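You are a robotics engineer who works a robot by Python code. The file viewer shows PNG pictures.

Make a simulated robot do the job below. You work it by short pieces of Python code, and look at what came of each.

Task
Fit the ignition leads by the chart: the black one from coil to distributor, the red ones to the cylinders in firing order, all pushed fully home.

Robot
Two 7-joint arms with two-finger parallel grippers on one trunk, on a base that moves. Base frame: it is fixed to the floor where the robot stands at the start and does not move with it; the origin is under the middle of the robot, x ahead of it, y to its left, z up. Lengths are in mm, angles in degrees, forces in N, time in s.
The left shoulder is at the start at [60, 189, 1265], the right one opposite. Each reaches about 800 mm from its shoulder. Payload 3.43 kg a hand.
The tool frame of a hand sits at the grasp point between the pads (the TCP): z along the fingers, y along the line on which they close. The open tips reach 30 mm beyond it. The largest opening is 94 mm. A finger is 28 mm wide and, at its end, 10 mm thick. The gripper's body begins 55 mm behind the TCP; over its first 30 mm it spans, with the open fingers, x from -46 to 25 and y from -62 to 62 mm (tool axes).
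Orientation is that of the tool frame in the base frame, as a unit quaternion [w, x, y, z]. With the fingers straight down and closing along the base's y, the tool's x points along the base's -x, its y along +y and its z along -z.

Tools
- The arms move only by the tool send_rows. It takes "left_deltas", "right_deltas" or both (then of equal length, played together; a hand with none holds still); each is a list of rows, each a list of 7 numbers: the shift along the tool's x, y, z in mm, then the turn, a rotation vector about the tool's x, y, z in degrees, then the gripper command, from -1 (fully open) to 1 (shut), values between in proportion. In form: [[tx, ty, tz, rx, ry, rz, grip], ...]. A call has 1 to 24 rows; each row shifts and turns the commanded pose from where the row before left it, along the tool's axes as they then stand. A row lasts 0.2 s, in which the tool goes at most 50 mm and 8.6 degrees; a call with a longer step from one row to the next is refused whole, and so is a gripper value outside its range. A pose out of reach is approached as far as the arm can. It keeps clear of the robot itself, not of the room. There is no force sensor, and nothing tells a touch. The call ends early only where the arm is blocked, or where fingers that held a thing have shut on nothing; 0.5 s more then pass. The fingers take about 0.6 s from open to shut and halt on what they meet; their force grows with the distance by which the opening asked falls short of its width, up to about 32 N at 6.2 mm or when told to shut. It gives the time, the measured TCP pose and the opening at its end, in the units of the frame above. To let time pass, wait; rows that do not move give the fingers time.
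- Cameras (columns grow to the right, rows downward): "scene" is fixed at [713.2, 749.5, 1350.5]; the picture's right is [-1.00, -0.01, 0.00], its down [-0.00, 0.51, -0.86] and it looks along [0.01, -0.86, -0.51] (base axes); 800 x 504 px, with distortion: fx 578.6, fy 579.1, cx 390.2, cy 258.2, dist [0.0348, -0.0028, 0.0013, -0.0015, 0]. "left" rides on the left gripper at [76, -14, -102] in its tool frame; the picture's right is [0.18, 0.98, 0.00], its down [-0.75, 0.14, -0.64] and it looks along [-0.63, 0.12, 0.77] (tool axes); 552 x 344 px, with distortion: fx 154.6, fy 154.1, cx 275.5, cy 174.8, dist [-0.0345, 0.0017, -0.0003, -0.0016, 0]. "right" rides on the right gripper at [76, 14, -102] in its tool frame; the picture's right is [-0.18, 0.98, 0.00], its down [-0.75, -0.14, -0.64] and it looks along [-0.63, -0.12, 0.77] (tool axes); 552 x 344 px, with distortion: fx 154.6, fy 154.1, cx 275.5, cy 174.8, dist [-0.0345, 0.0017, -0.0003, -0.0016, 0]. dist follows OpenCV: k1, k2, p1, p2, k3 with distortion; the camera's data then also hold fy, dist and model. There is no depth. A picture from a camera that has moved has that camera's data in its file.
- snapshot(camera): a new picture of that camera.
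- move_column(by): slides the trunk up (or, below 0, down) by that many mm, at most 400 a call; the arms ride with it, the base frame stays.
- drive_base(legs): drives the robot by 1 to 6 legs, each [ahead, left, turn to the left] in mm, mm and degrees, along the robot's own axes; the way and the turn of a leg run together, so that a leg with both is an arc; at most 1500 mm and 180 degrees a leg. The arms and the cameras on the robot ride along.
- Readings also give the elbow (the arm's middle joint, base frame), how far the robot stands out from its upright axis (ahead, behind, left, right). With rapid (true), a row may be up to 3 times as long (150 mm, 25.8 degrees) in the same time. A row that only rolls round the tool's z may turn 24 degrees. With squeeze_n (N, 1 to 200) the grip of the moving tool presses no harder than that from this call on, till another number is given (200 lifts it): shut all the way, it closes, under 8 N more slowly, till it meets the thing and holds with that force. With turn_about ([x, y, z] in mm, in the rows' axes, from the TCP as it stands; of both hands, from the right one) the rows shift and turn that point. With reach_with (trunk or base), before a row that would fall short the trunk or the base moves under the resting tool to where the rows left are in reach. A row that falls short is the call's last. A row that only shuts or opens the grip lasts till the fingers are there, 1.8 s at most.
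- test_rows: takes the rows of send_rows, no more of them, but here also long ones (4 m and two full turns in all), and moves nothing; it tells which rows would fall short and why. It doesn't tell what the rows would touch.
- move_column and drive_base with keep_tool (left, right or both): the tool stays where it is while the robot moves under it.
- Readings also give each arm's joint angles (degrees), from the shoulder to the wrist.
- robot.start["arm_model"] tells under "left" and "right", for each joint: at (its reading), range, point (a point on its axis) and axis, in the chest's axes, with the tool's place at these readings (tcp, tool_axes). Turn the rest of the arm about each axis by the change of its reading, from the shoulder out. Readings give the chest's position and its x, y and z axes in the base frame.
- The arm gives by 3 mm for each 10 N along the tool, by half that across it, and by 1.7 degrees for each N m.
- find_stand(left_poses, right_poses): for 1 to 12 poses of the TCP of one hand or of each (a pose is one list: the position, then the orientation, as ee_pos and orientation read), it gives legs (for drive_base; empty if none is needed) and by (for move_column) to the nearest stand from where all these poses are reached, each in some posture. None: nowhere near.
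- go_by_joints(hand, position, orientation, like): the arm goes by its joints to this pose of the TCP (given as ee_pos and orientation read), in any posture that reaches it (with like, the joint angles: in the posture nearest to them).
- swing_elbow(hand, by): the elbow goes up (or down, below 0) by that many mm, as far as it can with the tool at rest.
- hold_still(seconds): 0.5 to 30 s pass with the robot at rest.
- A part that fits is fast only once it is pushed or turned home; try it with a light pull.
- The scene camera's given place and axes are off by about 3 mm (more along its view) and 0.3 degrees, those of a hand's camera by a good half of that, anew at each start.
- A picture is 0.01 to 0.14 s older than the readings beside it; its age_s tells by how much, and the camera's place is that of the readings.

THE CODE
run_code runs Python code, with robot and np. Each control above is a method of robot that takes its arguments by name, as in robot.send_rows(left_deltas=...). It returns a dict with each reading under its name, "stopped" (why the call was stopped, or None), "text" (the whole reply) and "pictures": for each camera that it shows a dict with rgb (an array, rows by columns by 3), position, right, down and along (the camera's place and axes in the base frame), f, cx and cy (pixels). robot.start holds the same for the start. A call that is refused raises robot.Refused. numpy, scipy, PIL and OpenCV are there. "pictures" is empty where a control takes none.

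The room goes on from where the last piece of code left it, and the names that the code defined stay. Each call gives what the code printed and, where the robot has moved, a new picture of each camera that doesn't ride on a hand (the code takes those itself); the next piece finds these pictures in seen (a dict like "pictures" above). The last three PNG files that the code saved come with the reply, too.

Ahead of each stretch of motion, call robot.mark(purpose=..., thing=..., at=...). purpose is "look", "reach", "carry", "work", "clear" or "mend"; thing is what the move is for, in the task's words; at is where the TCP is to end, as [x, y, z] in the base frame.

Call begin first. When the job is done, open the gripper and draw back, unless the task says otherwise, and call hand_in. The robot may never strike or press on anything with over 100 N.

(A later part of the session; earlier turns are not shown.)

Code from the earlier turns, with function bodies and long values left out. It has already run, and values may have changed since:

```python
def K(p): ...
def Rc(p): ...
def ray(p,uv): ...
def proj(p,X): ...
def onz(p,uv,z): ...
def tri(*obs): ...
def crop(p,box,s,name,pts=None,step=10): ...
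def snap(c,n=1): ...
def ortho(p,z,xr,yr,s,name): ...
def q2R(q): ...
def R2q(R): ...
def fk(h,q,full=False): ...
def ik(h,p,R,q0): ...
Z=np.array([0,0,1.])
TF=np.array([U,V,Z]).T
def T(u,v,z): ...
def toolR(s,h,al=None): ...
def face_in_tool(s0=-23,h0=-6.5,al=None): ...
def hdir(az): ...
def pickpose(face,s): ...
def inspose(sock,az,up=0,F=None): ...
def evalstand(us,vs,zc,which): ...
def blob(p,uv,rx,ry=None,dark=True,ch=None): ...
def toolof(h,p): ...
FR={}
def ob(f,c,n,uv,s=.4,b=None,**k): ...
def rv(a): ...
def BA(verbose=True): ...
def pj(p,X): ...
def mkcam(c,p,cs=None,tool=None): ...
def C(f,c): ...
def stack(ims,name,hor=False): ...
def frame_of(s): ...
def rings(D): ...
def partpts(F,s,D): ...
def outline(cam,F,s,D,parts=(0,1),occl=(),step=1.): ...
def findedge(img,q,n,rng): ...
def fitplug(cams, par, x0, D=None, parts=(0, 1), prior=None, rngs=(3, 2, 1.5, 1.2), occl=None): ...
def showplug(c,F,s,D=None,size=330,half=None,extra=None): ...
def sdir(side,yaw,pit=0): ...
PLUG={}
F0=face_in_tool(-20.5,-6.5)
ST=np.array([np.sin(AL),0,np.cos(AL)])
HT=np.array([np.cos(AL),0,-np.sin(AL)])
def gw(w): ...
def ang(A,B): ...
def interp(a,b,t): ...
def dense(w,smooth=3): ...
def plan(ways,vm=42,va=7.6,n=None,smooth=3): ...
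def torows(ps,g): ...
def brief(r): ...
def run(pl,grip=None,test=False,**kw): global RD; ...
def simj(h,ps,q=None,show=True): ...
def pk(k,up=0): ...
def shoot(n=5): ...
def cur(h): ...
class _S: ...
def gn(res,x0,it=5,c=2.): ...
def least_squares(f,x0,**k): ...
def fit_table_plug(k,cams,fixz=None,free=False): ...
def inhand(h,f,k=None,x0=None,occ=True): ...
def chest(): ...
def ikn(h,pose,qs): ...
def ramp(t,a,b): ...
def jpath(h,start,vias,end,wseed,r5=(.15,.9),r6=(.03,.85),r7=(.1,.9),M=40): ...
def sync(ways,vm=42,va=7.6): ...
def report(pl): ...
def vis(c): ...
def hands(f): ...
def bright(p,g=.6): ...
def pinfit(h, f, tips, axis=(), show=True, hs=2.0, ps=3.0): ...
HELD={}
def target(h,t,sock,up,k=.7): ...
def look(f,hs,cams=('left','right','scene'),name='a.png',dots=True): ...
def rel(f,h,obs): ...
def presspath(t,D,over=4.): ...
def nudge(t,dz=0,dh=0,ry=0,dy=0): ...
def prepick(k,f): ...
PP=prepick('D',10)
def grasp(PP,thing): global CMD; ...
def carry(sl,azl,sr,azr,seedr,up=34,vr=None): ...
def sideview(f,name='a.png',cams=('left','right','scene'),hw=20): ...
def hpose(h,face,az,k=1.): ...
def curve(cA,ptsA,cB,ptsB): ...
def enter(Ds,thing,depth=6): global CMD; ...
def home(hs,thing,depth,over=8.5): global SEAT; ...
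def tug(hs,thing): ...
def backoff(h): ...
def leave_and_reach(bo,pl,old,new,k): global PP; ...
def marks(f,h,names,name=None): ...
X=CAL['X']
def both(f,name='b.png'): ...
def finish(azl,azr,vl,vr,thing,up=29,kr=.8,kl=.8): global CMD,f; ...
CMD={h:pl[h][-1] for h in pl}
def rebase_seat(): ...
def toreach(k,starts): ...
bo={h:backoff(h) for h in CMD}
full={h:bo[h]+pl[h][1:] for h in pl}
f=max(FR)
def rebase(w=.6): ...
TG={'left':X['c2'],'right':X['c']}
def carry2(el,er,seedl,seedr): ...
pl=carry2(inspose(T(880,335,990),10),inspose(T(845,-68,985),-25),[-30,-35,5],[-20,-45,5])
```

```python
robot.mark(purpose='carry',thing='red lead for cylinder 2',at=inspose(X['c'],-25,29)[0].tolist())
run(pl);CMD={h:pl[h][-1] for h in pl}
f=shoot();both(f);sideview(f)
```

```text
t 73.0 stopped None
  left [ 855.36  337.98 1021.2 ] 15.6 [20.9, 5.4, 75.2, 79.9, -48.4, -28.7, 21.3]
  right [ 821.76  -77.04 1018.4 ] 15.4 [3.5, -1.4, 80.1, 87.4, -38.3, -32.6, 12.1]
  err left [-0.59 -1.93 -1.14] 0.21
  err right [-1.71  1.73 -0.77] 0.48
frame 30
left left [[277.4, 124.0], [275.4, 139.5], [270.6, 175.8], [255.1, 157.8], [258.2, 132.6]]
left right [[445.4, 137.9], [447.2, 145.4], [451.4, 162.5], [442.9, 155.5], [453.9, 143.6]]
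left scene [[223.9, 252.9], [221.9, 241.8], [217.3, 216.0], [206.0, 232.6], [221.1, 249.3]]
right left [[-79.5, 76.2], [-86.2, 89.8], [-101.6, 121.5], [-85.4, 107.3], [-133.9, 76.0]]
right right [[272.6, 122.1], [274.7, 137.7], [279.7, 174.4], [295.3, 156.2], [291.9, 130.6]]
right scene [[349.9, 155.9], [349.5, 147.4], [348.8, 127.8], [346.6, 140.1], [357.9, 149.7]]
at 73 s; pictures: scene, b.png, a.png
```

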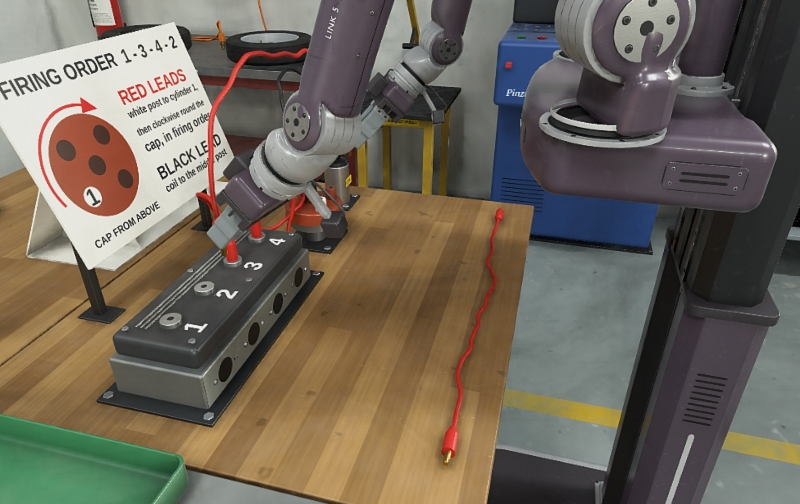

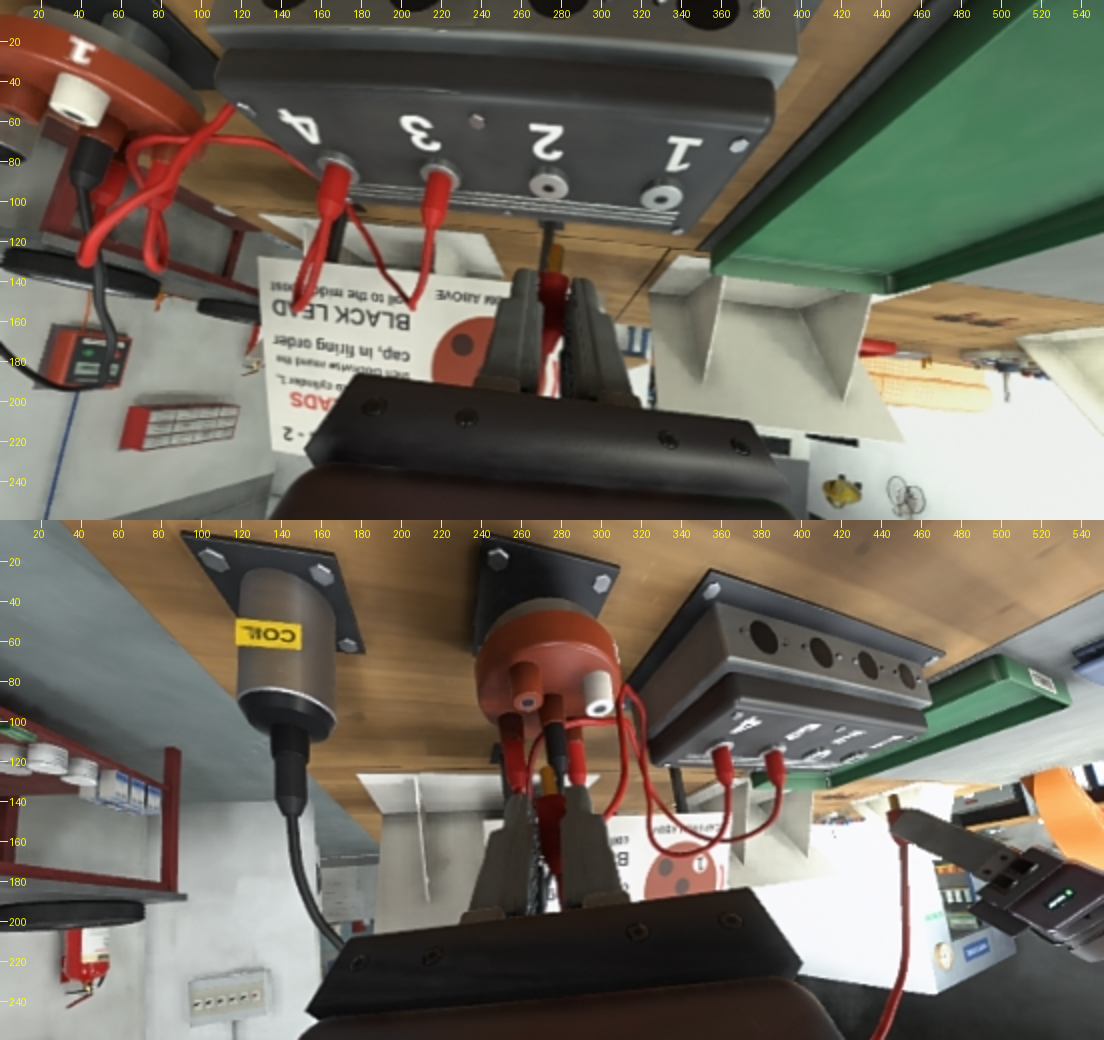

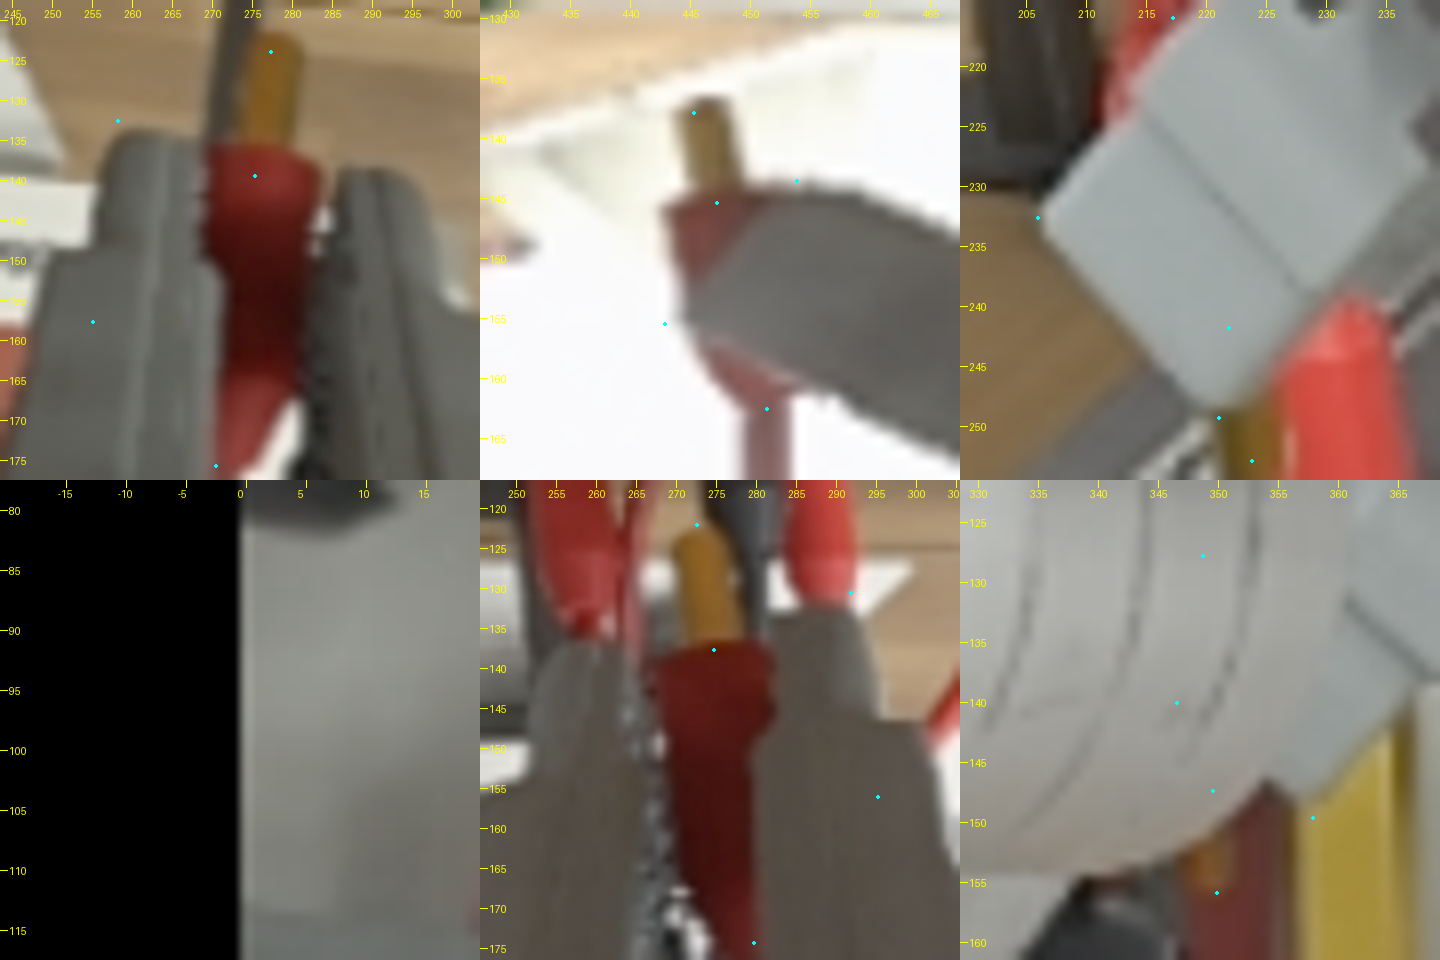

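```python
HELD['left']=(F0+1.7*ST+.2*HT,(ST+.017*HT)/np.linalg.norm(ST+.017*HT));HELD['right']=(F0-.7*ST-.7*HT,ST)
rebase()
finish(22,-25,Z*5,Z*5,'red lead for cylinder 2',up=26)
```

```text
t 74.7 stopped None
  left [910.67 326.97 961.2 ] 15.6 [20.1, 31.0, 64.0, 64.6, -63.0, -32.0, 26.2]
  right [861.39 -68.41 960.6 ] 15.4 [1.5, 16.7, 79.4, 70.5, -35.2, -32.5, 11.1]
  err left [ 1.35 -1.52 -1.25] 0.36
  err right [ 0.14  0.65 -1.33] 0.11
frame 31
left tip-sock [ 1.05 -1.4   7.62] face-sock [ 1.2  -1.43 24.62]
    left [[279.7, 114.6], [277.7, 122.3], [275.6, 137.8]]
    right [[432.7, 134.0], [432.7, 137.7], [434.5, 145.1]]
    scene [[203.5, 285.8], [202.4, 280.4], [200.3, 270.3]]
right tip-sock [0.06 0.61 7.62] face-sock [ 0.08  0.62 24.62]
    left [[26.7, 104.9], [25.3, 109.8], [21.9, 120.5]]
    right [[271.2, 115.8], [272.8, 123.0], [274.9, 138.6]]
    scene [[330.2, 186.8], [329.8, 183.2], [329.3, 175.1]]
at 75 s; pictures: scene, a.png, b.png, c.png
```

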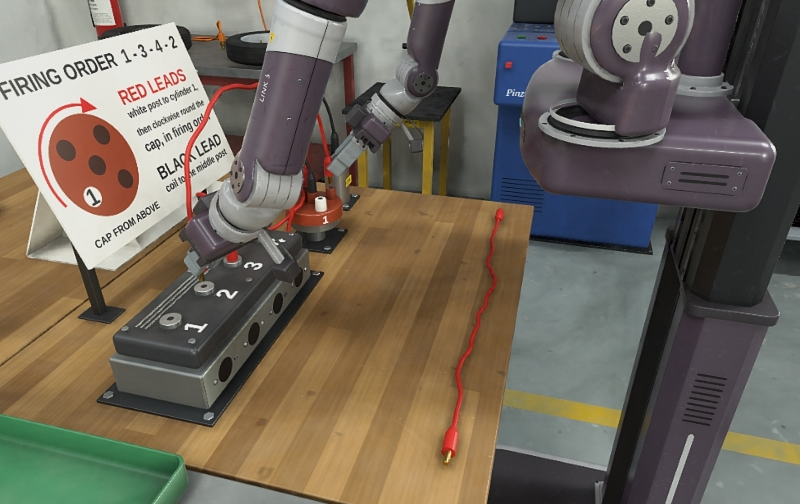

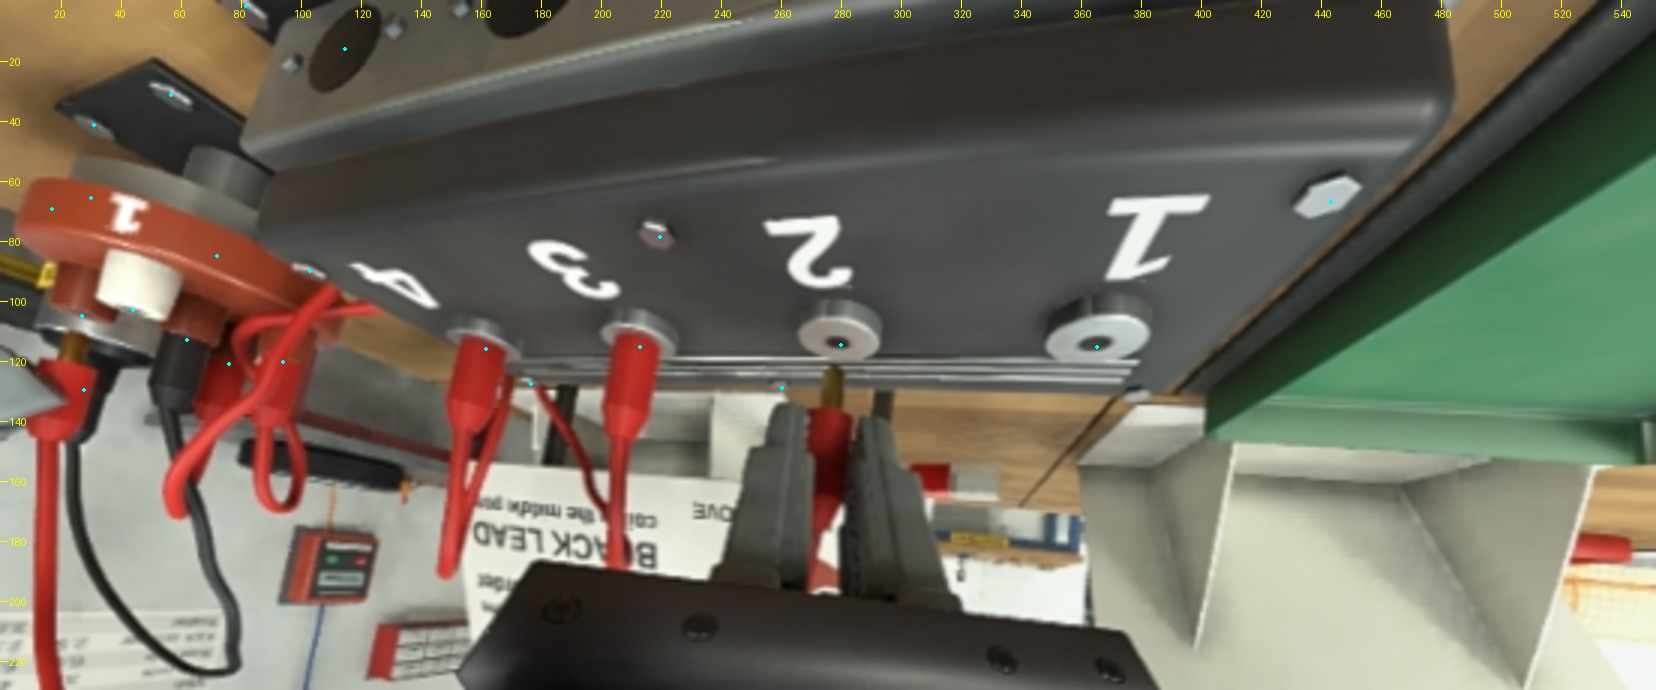

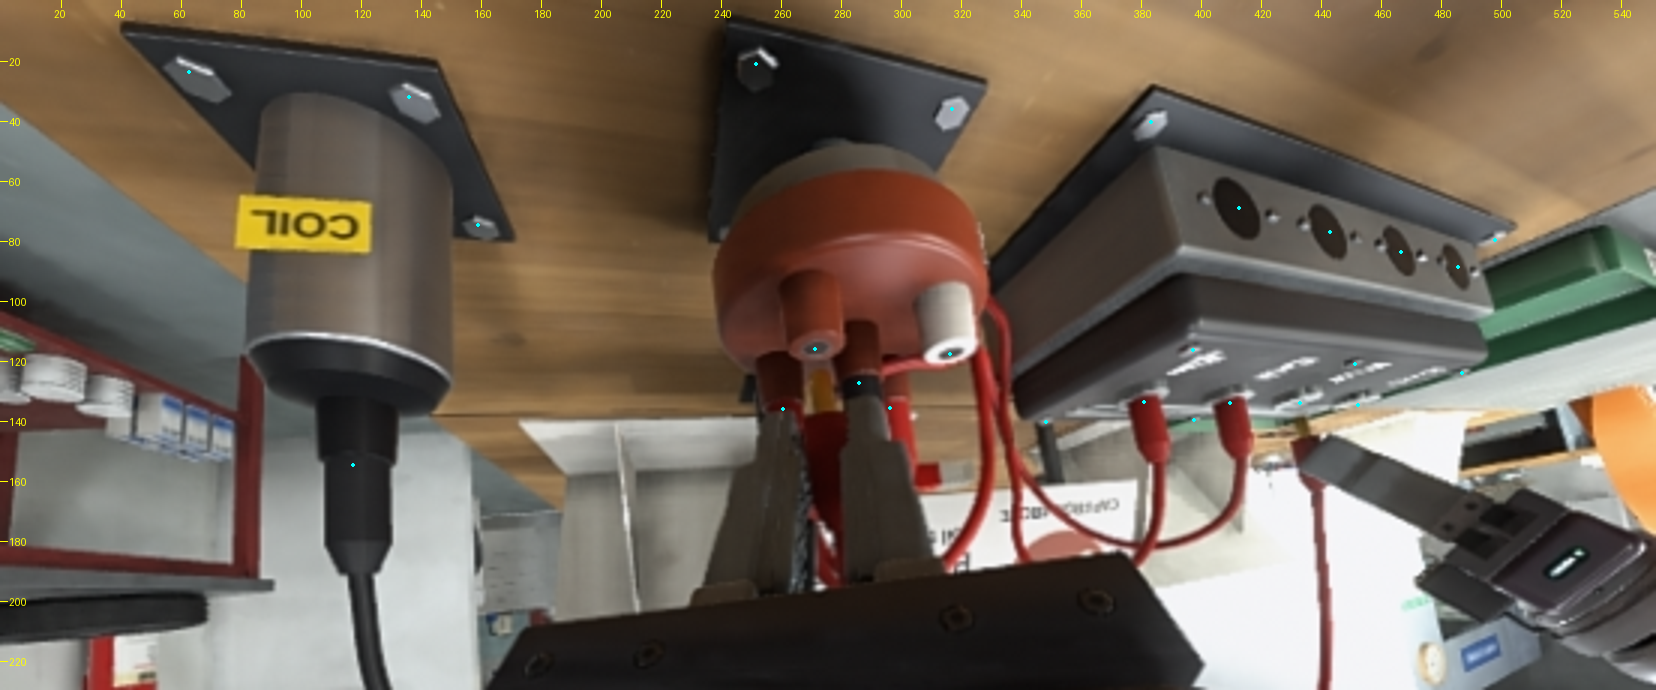

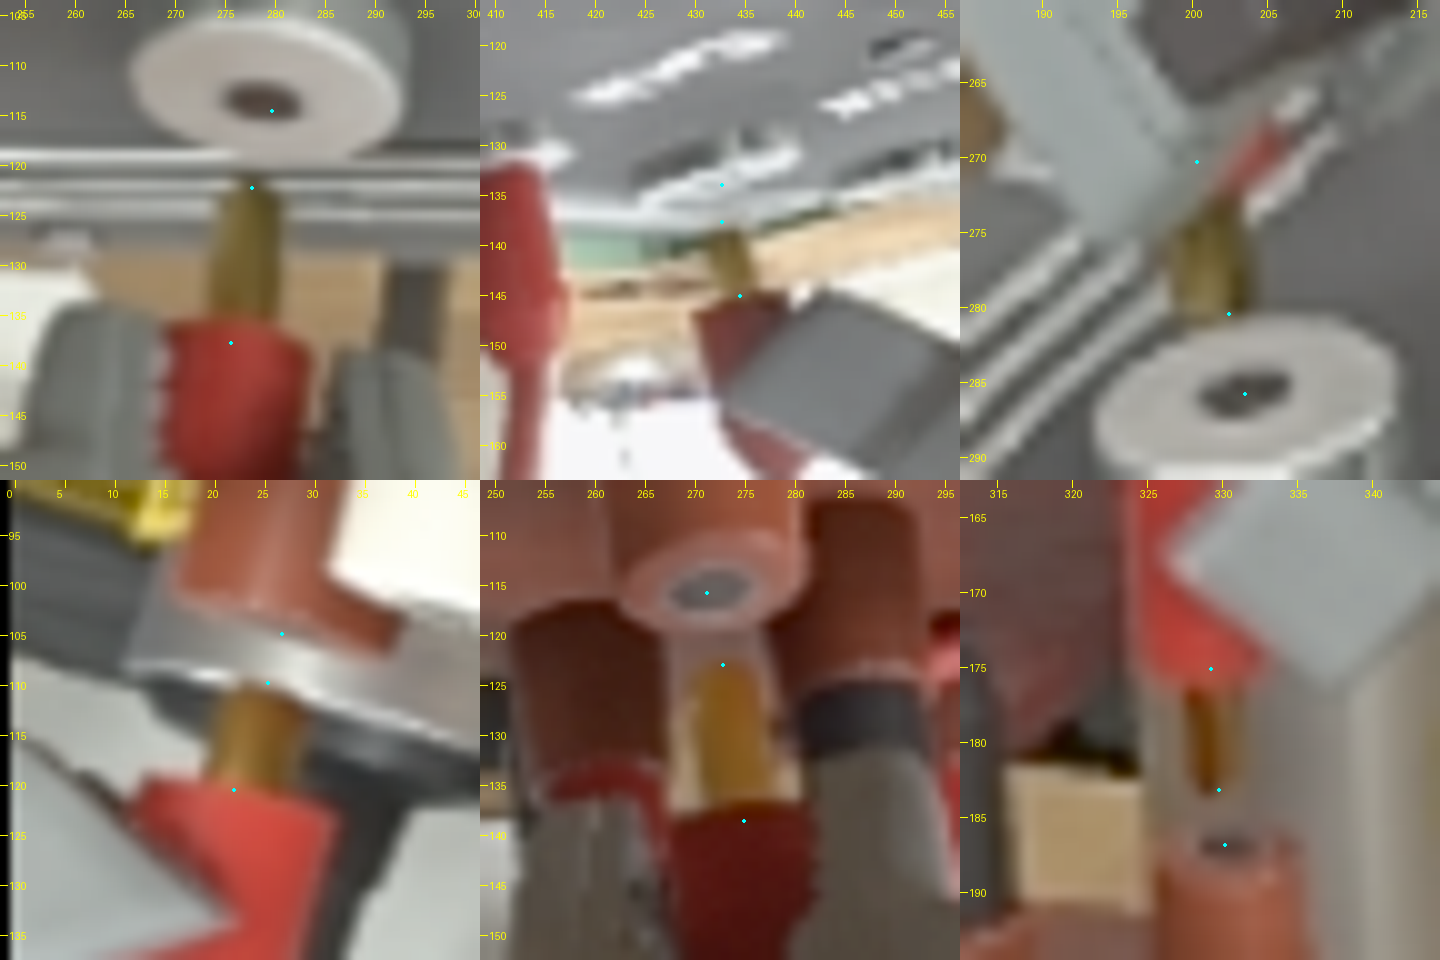

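```python
DL=rel(31,'left',{'left':((278.8,113.7),(277.7,121.8)),'scene':((203.4,285.8),(201.7,280.3)),'right':((432.5,133.6),(433,138.4))})
DR=rel(31,'right',{'left':((26.8,104.6),(25.3,110.6)),'right':((271.5,115.6),(273,123.1)),'scene':((330.2,186.9),(329.7,182.9))})
enter({'left':DL,'right':DR},'red lead for cylinder 2',depth=8)
f=shoot();look(f,TG)
```

```text
left tip-hole [ 0.91 -0.19  8.86] [ 0.04  0.42  0.14  0.06 -0.04 -0.72]
right tip-hole [0.16 0.49 8.57] [ 0.04 -0.58 -0.02  0.41  0.07 -0.01]
t 76.1 stopped None
  left [909.41 326.63 946.4 ] 15.6 [20.3, 33.9, 65.7, 60.5, -62.9, -32.6, 25.9]
  right [861.13 -69.72 947.5 ] 15.4 [1.9, 19.0, 82.2, 65.6, -35.8, -33.2, 11.2]
  err left [ 2.37 -1.34  0.56] 0.29
  err right [-0.67 -0.22  0.85] 0.29
left moved [  0.1    0.37 -15.05] asked [ -0.91   0.19 -16.86]
right moved [ -0.97  -1.37 -14.39] asked [ -0.16  -0.49 -16.57]
frame 32
left tip-sock [ 1.35 -1.39 -7.27] face-sock [ 1.42 -1.33  9.73]
    left [[277.8, 128.2], [277.7, 122.3], [275.6, 137.8]]
    right [[433.7, 139.6], [431.8, 136.7], [433.6, 144.1]]
    scene [[203.5, 285.8], [204.0, 289.2], [201.9, 279.3]]
right tip-sock [-0.72 -0.49 -6.61] face-sock [-0.76 -0.55 10.39]
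    left [[25.3, 113.5], [25.6, 109.3], [22.2, 119.9]]
    right [[273.9, 129.2], [272.8, 123.0], [274.9, 138.6]]
    scene [[330.2, 186.8], [330.8, 189.8], [330.3, 181.8]]
at 76 s; pictures: scene, a.png
```

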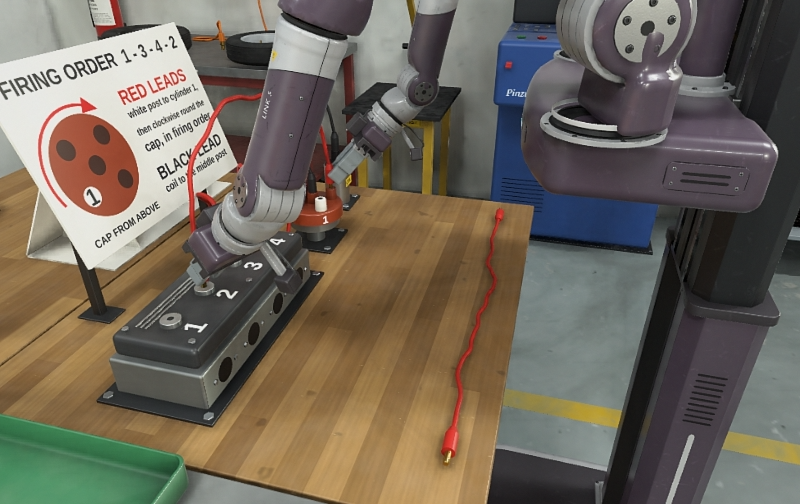

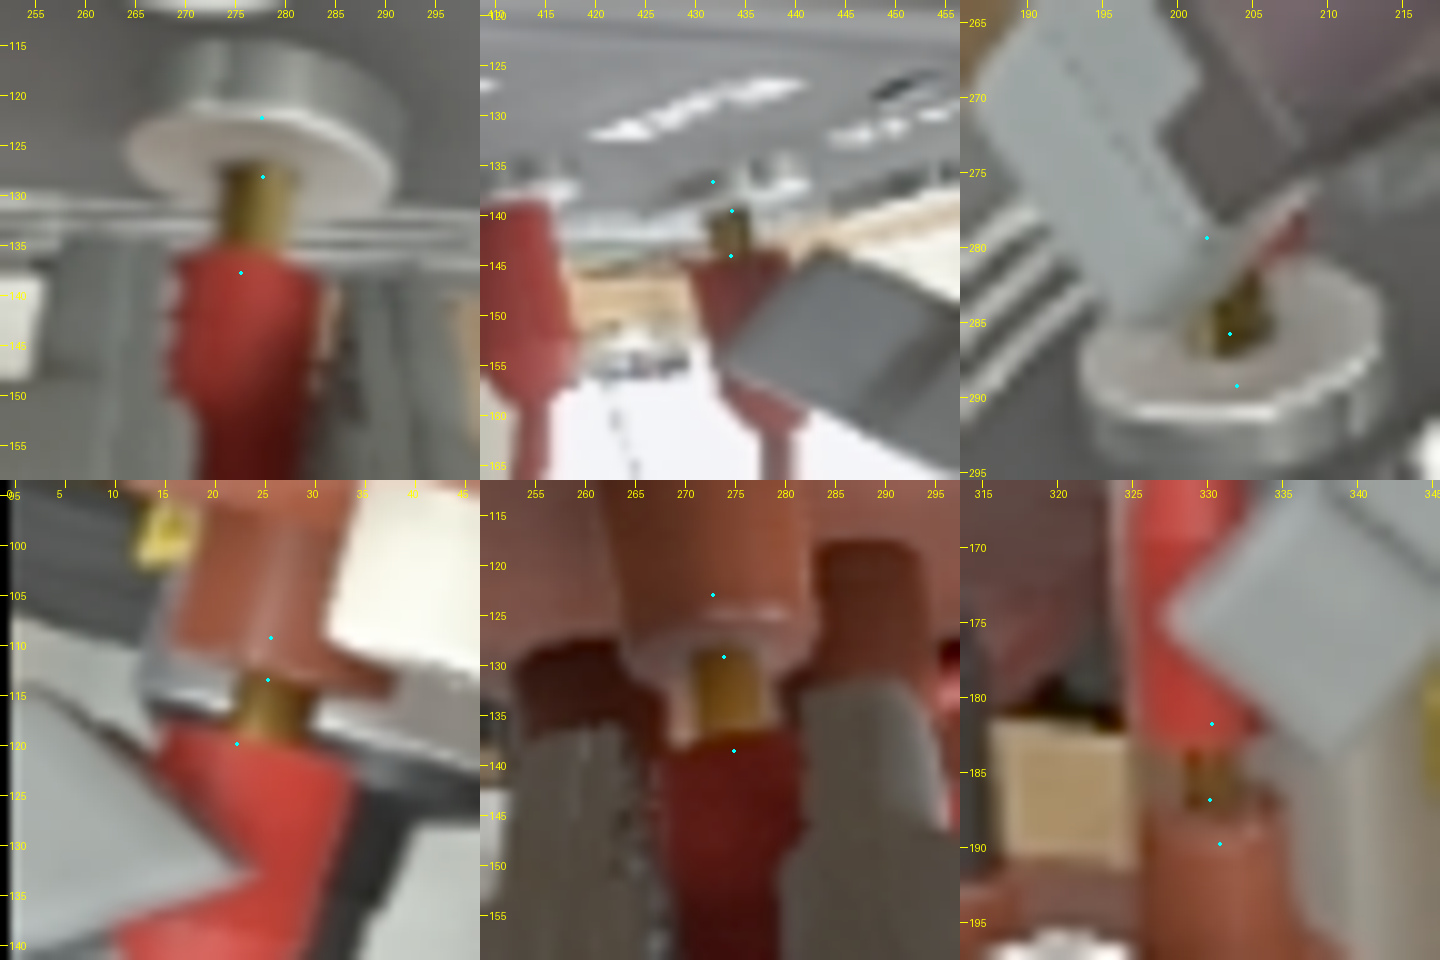

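```python
home(TG,'red lead for cylinder 2',8)
f=shoot();look(f,TG,dots=False)
```

```text
t 77.3 stopped None
  left [910.41 327.53 936.8 ] 15.6 [20.1, 37.0, 65.1, 58.3, -62.4, -32.2, 25.5]
  right [860.36 -68.8  934.9 ] 15.4 [1.3, 22.6, 81.5, 62.8, -35.0, -32.2, 11.0]
  err left [-0.71 -0.27  7.53] 1.18
  err right [-1.83 -0.3   7.22] 0.99
frame 33
left tip-sock [  0.61  -1.06 -17.72] face-sock [ 0.71 -1.07 -0.72]
    left [[276.3, 138.3], [277.7, 122.3], [275.6, 137.8]]
    right [[436.6, 145.5], [433.9, 137.8], [435.8, 145.3]]
    scene [[203.5, 285.8], [205.5, 295.5], [203.5, 285.7]]
right tip-sock [  0.16   0.12 -17.84] face-sock [ 0.25  0.17 -0.84]
    left [[22.9, 121.1], [26.7, 110.0], [23.4, 120.6]]
    right [[274.9, 139.3], [272.8, 123.0], [274.9, 138.6]]
    scene [[330.2, 186.8], [330.6, 195.1], [330.1, 187.3]]
at 77 s; pictures: scene, a.png
```

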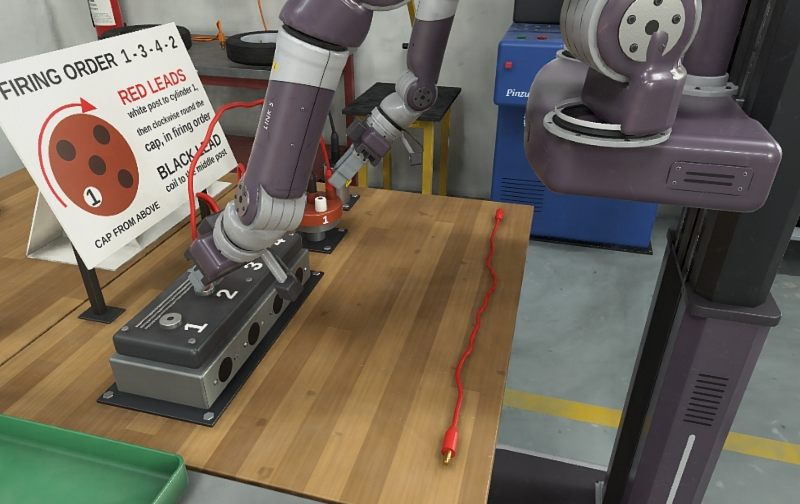

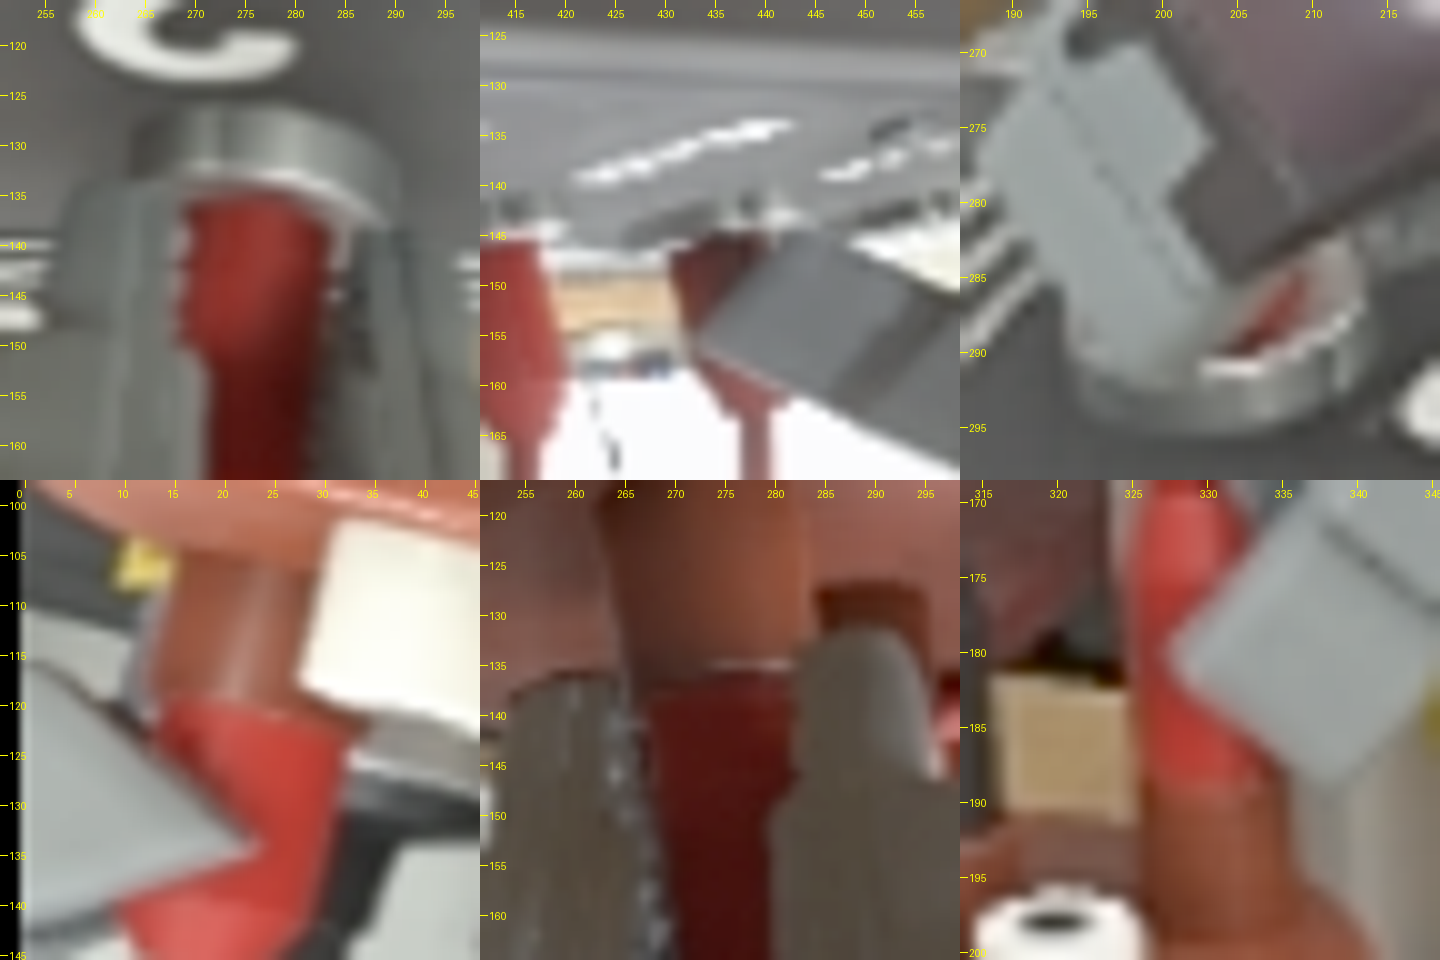

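```python
tug(TG,'red lead for cylinder 2')
f=shoot();look(f,TG,dots=False)
PLUG['AL'][:]=[551.8,436.5,807.8,1.3]
bo={h:backoff(h) for h in CMD}
pl=toreach('A',{h:bo[h][-1] for h in bo});report(pl)
full={h:bo[h]+pl[h][1:]+[pk('A'+h[0].upper())] for h in pl};run({h:[v[0]]+v[4:] for h,v in full.items()},test=True)
for h in full: simj(h,full[h][::3]+[full[h][-1]])
```

```text
t 78.3 stopped None
  left [910.39 327.62 936.8 ] 15.6 [20.3, 35.4, 66.2, 59.3, -61.7, -32.8, 24.6]
  right [860.61 -68.94 935.1 ] 15.4 [1.6, 21.2, 81.8, 64.3, -35.5, -32.5, 11.1]
  err left [ 1.67 -1.17 -2.26] 0.34
  err right [ 1.21  0.66 -2.61] 0.73
frame 34
left tip-sock [  0.59  -1.16 -17.63] face-sock [ 0.69 -1.1  -0.63]
    left [[276.4, 138.2], [277.7, 122.3], [275.6, 137.8]]
    right [[435.2, 146.0], [432.5, 138.4], [434.4, 145.9]]
    scene [[203.5, 285.8], [205.6, 295.4], [203.5, 285.7]]
right tip-sock [  0.43   0.14 -17.96] face-sock [ 0.63  0.19 -0.96]
    left [[22.7, 119.9], [26.8, 108.8], [23.6, 119.5]]
    right [[275.0, 139.3], [272.8, 123.0], [274.9, 138.6]]
    scene [[330.2, 186.8], [330.5, 195.2], [329.9, 187.3]]
left [ 25.  25.  71.  68. -63. -35.  21.] [  -0.   32.   95.   75. -109.   50.   30.] 0.03
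right [  6.  10.  86.  75. -37. -36.   8.] [-26.  31.  95.  71. -82.  41.  24.] 0.03
l face[894. 334. 928.] pin[ 0. -0. -1.] cam[749. 378. 980.] | r face[847. -76. 927.] pin[-0.  0. -1.] cam[ 706. -127.  980.] | back 413 wr 545
l face[876. 341. 935.] pin[-0. -0. -1.] cam[731. 381. 990.] | r face[830. -84. 934.] pin[-0.  0. -1.] cam[ 688. -132.  990.] | back 428 wr 553
l face[839. 355. 943.] pin[-0.1 -0.  -1. ] cam[ 694.  387. 1003.] | r face[ 795. -101.  942.] pin[-0.1  0.  -1. ] cam[ 655. -142. 1006.] | back 460 wr 571
l face[800. 367. 944.] pin[-0.2  0.  -1. ] cam[ 663.  396. 1021.] | r face[ 763. -119.  943.] pin[-0.2 -0.  -1. ] cam[ 630. -157. 1022.] | back 485 wr 582
l face[770. 375. 944.] pin[-0.2  0.1 -1. ] cam[ 642.  403. 1037.] | r face[ 740. -134.  944.] pin[-0.3 -0.1 -1. ] cam[ 614. -169. 1036.] | back 502 wr 585
l face[745. 382. 945.] pin[-0.3  0.2 -0.9] cam[ 627.  408. 1050.] | r face[ 721. -145.  945.] pin[-0.3 -0.1 -0.9] cam[ 604. -180. 1047.] | back 514 wr 581
l face[724. 387. 945.] pin[-0.4  0.3 -0.9] cam[ 616.  411. 1061.] | r face[ 705. -155.  945.] pin[-0.4 -0.2 -0.9] cam[ 597. -188. 1057.] | back 524 wr 572
l face[705. 392. 945.] pin[-0.4  0.4 -0.8] cam[ 608.  413. 1070.] | r face[ 691. -164.  945.] pin[-0.4 -0.3 -0.9] cam[ 591. -195. 1066.] | back 531 wr 559
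l face[687. 397. 944.] pin[-0.4  0.5 -0.8] cam[ 600.  414. 1078.] | r face[ 676. -172.  944.] pin[-0.5 -0.4 -0.8] cam[ 586. -200. 1073.] | back 538 wr 543
l face[668. 403. 942.] pin[-0.5  0.6 -0.7] cam[ 592.  415. 1082.] | r face[ 661. -181.  942.] pin[-0.5 -0.4 -0.8] cam[ 582. -205. 1078.] | back 545 wr 525
l face[648. 408. 937.] pin[-0.5  0.6 -0.6] cam[ 583.  414. 1084.] | r face[ 646. -189.  937.] pin[-0.5 -0.5 -0.7] cam[ 577. -209. 1080.] | back 553 wr 506
l face[628. 413. 932.] pin[-0.5  0.7 -0.5] cam[ 575.  413. 1083.] | r face[ 630. -198.  932.] pin[-0.5 -0.6 -0.6] cam[ 573. -211. 1080.] | back 560 wr 486
l face[609. 418. 925.] pin[-0.4  0.8 -0.4] cam[ 567.  411. 1079.] | r face[ 616. -206.  925.] pin[-0.5 -0.7 -0.5] cam[ 570. -212. 1078.] | back 568 wr 465
l face[593. 423. 918.] pin[-0.4  0.8 -0.4] cam[ 560.  409. 1074.] | r face[ 603. -213.  918.] pin[-0.5 -0.8 -0.4] cam[ 567. -212. 1073.] | back 575 wr 443
l face[579. 426. 910.] pin[-0.4  0.9 -0.3] cam[ 554.  407. 1067.] | r face[ 591. -219.  910.] pin[-0.4 -0.8 -0.4] cam[ 565. -210. 1067.] | back 581 wr 422
l face[567. 430. 902.] pin[-0.3  0.9 -0.2] cam[ 549.  403. 1059.] | r face[ 582. -225.  902.] pin[-0.4 -0.9 -0.3] cam[ 563. -207. 1060.] | back 586 wr 400
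l face[559. 432. 894.] pin[-0.2  1.  -0.2] cam[ 545.  399. 1050.] | r face[ 576. -229.  894.] pin[-0.3 -0.9 -0.2] cam[ 561. -203. 1051.] | back 589 wr 377
l face[555. 434. 884.] pin[-0.2  1.  -0.1] cam[ 543.  393. 1039.] | r face[ 572. -232.  884.] pin[-0.2 -1.  -0.1] cam[ 559. -196. 1040.] | back 592 wr 352
l face[553. 435. 874.] pin[-0.1  1.  -0. ] cam[ 542.  387. 1026.] | r face[ 571. -234.  874.] pin[-0.1 -1.  -0.1] cam[ 558. -189. 1026.] | back 594 wr 330
l face[552. 436. 860.] pin[-0.  1. -0.] cam[ 541.  382. 1010.] | r face[ 570. -235.  860.] pin[ 0. -1. -0.] cam[ 555. -183. 1010.] | back 595 wr 314
l face[552. 436. 843.] pin[-0.  1. -0.] cam[540. 382. 993.] | r face[ 569. -236.  843.] pin[ 0. -1.  0.] cam[ 555. -183.  993.] | back 597 wr 313
22 every row is in reach
left [896. 332. 944.] [ 22.  32.  68.  62. -61. -34.  23.] 0.0
left [817. 363. 976.] [ 31.  15.  73.  79. -64. -35.  20.] 0.0
left [735. 383. 984.] [ 33.   6.  68.  95. -72. -17.  17.] 0.0
left [685. 391. 984.] [ 28.  -1.  71.  99. -77.   1.  13.] 0.0
left [632. 398. 969.] [ 22.  -6.  81.  98. -85.  17.  13.] 0.0
left [585. 403. 943.] [ 15.  -4.  92.  93. -95.  30.  15.] 0.0
left [559. 405. 912.] [   7.   12.   95.   87. -105.   42.   25.] 0.0
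left [553. 404. 867.] [  -0.   32.   95.   75. -109.   50.   30.] 0.0
left [553. 404. 832.] [  -0.   44.   94.   65. -109.   50.   30.] 0.0
right [850. -75. 943.] [  3.  18.  84.  67. -35. -34.  10.] 0.0
right [ 775. -110.  975.] [ 11.   1.  85.  89. -38. -36.   8.] 0.0
right [ 711. -150.  983.] [ 17.  -4.  76. 104. -47. -20.   8.] 0.0
right [ 674. -170.  985.] [ 14.  -6.  73. 106. -51.  -4.   4.] 0.0
right [ 634. -187.  970.] [  8.  -9.  81. 101. -58.  12.   5.] 0.0
right [ 599. -199.  944.] [ -1.  -6.  91.  93. -68.  26.   8.] 0.0
right [ 577. -203.  913.] [-15.   9.  95.  84. -77.  36.  17.] 0.0
right [ 569. -204.  867.] [-26.  31.  95.  71. -82.  41.  24.] 0.0
right [ 569. -204.  832.] [-26.  42.  94.  62. -83.  41.  25.] 0.0
at 78 s; pictures: scene, a.png
```

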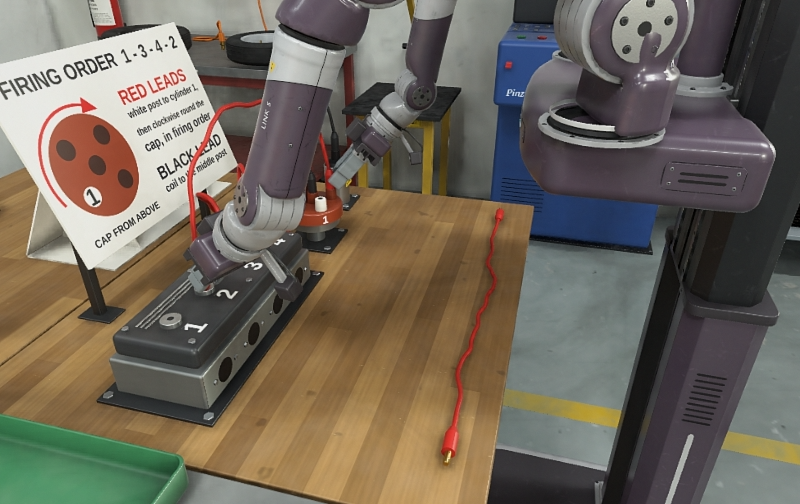

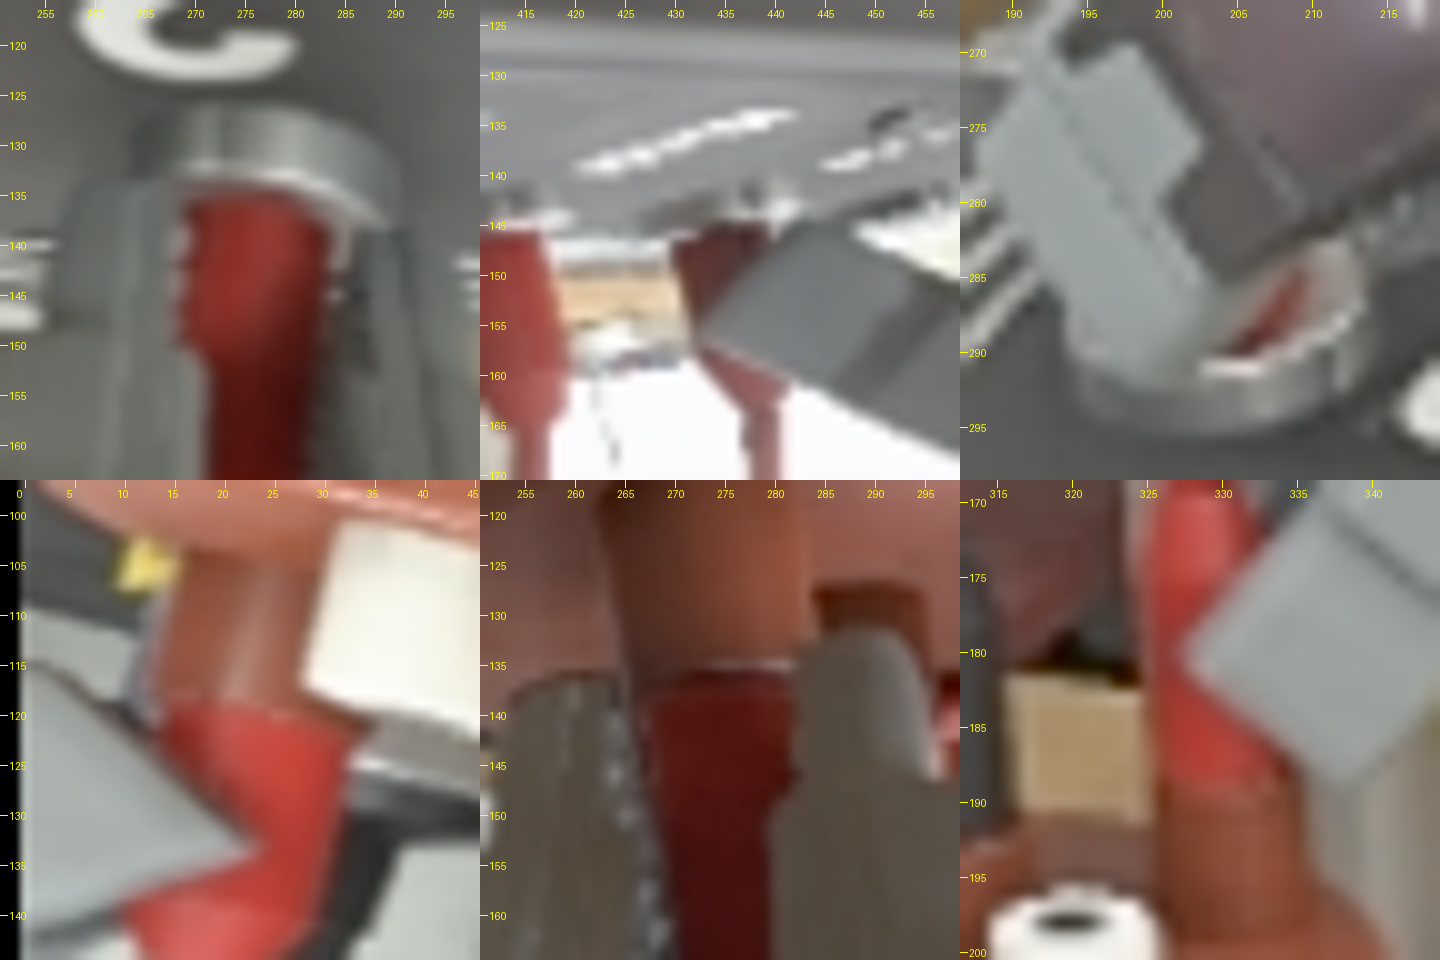

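```python
def shclear(pl):
    c,A=chest()
    for h,sg in(('left',1),('right',-1)):
        s=c+A.T@np.array([58.6,sg*188.8,0]);out=[]
        for p,R in pl[h]:
            d=[]
            for l,r in(((0,0,-205),52),((0,0,-140),45),((90,0,-115),25),((0,45,-85),30),((0,-45,-85),30)):
                q=p+R@np.array(l,float);d.append(np.hypot(max(np.linalg.norm((q-s)[:2])-88,0),max(c[2]-175-q[2],0))-r)
            out.append(int(min(d)))
        print(h,out)
shclear(full)
```

```text
left [219, 219, 219, 210, 190, 178, 153, 139, 130, 123, 116, 110, 103, 94, 84, 73, 62, 50, 37, 25, 13, 4, 5, 16, 32, 65]
right [155, 155, 155, 144, 120, 105, 80, 70, 67, 67, 63, 61, 60, 60, 60, 59, 54, 53, 48, 41, 32, 26, 24, 30, 44, 74]
at 78 s; pictures: none, as the robot has not moved
```

```python
ways={}
for h in bo:
    t=bo[h][-1];f0=t[0]+t[1]@F0;hh=t[1]@HT;hh[2]=0;e=pk('A'+h[0].upper(),35);f1=e[0]+e[1]@F0
    v1=f0+hh*45+Z*10;a=v1@TF;b=f1@TF
    ways[h]=jpath(h,t,[(.1,v1),(.45,T(715,a[1]+(b[1]-a[1])*.5,910)),(.85,T(b[0]+30,b[1]-(b[1]-a[1])*.05,858))],e,[-85,47,0],r5=(.1,.8),r6=(.12,.9),r7=(.1,.9))
pl=sync(ways);full={h:bo[h]+pl[h][1:]+[pk('A'+h[0].upper())] for h in pl};shclear(full);run({h:[v[0]]+v[4:] for h,v in full.items()},test=True)
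print([((p+R@F0)@TF).round().tolist() for p,R in pl['left'][:8]])
```

```text
left [ 25.  25.  71.  68. -63. -35.  21.] [  -0.   32.   95.   75. -109.   50.   30.] 0.03
right [  6.  10.  86.  75. -37. -36.   8.] [-26.  31.  95.  71. -82.  41.  24.] 0.03
left [219, 219, 219, 210, 190, 177, 153, 143, 138, 135, 132, 127, 122, 115, 107, 97, 85, 71, 56, 42, 31, 27, 28, 32, 65]
right [155, 155, 155, 144, 120, 105, 81, 79, 83, 87, 92, 95, 95, 94, 94, 93, 90, 84, 75, 65, 55, 48, 44, 44, 74]
21 every row is in reach
[[894.0, 334.0, 928.0], [875.0, 341.0, 934.0], [836.0, 356.0, 937.0], [802.0, 367.0, 933.0], [776.0, 375.0, 927.0], [756.0, 381.0, 922.0], [737.0, 387.0, 916.0], [721.0, 392.0, 912.0]]
at 78 s; pictures: scene
```

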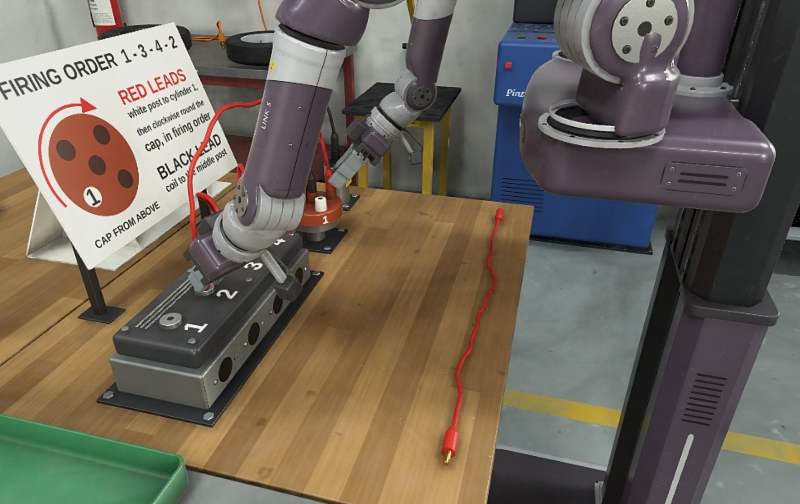

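```python
leave_and_reach(bo,pl,'red lead for cylinder 2','red lead for cylinder 1','A')
f=max(FR)
for k in('AL','AR'):
    x,im=fit_table_plug(k,[C(f,'left' if k[1]=='L' else 'right')],fixz=False)
```

```text
t 80.2 stopped None
  left [871.42 342.2  960.7 ] 25.3 [25.1, 24.6, 73.3, 64.8, -64.2, -35.2, 22.3]
  right [826.08 -88.2  959.6 ] 25.3 [5.5, 12.1, 83.4, 76.1, -35.8, -36.7, 7.4]
  err left [ 1.58  0.53 -0.93] 0.36
  err right [ 0.63 -0.4  -0.62] 0.49
frame 35
left tip-sock [-36.2   15.77   5.93] face-sock [-36.23  15.77  22.93]
    left [[272.9, 130.3], [277.7, 122.3], [275.6, 137.8]]
    right [[420.6, 139.8], [443.8, 136.7], [445.8, 143.9]]
    scene [[203.5, 285.8], [219.9, 291.7], [218.1, 281.5]]
right tip-sock [-36.01 -17.9    6.29] face-sock [-35.91 -17.91  23.29]
    left [[57.0, 117.2], [16.2, 111.1], [13.2, 121.3]]
    right [[277.9, 131.5], [272.8, 123.0], [274.9, 138.6]]
    scene [[330.2, 186.8], [350.6, 182.1], [350.2, 174.1]]
t 85.0 stopped None
  left [554.02 403.2  866.5 ] 32.3 [-0.1, 40.3, 84.3, 82.4, -112.7, 51.4, 35.7]
  right [ 570.63 -201.61  868.6 ] 32.3 [-26.7, 39.0, 82.2, 80.9, -87.5, 40.3, 31.3]
  err left [1.09 0.12 0.06] 0.27
  err right [0.49 0.09 1.09] 0.43
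frame 36
before [551.8 436.5 807.8   1.3]
AL [552.89 437.1  807.8    1.34  -0.  ] [0.14 0.22 0.01 0.44 0.05] 0.72
move [  0.01   0.48 -35.06]
before [ 569.35 -235.95  807.71    1.15]
AR [ 568.17 -237.57  807.8     1.01   -0.  ] [0.19 0.28 0.01 0.52 0.05] 0.28
move [ -1.64  -1.71 -36.09]
AL [552.81 436.88 808.61   1.41  -0.  ] [0.16 0.39 1.23 0.43 0.05] 0.71
AR [ 568.18 -237.53  807.94    1.05   -0.  ] [0.21 0.49 1.61 0.53 0.05] 0.29
at 85 s; pictures: scene, b.png, c.png, a.png
```

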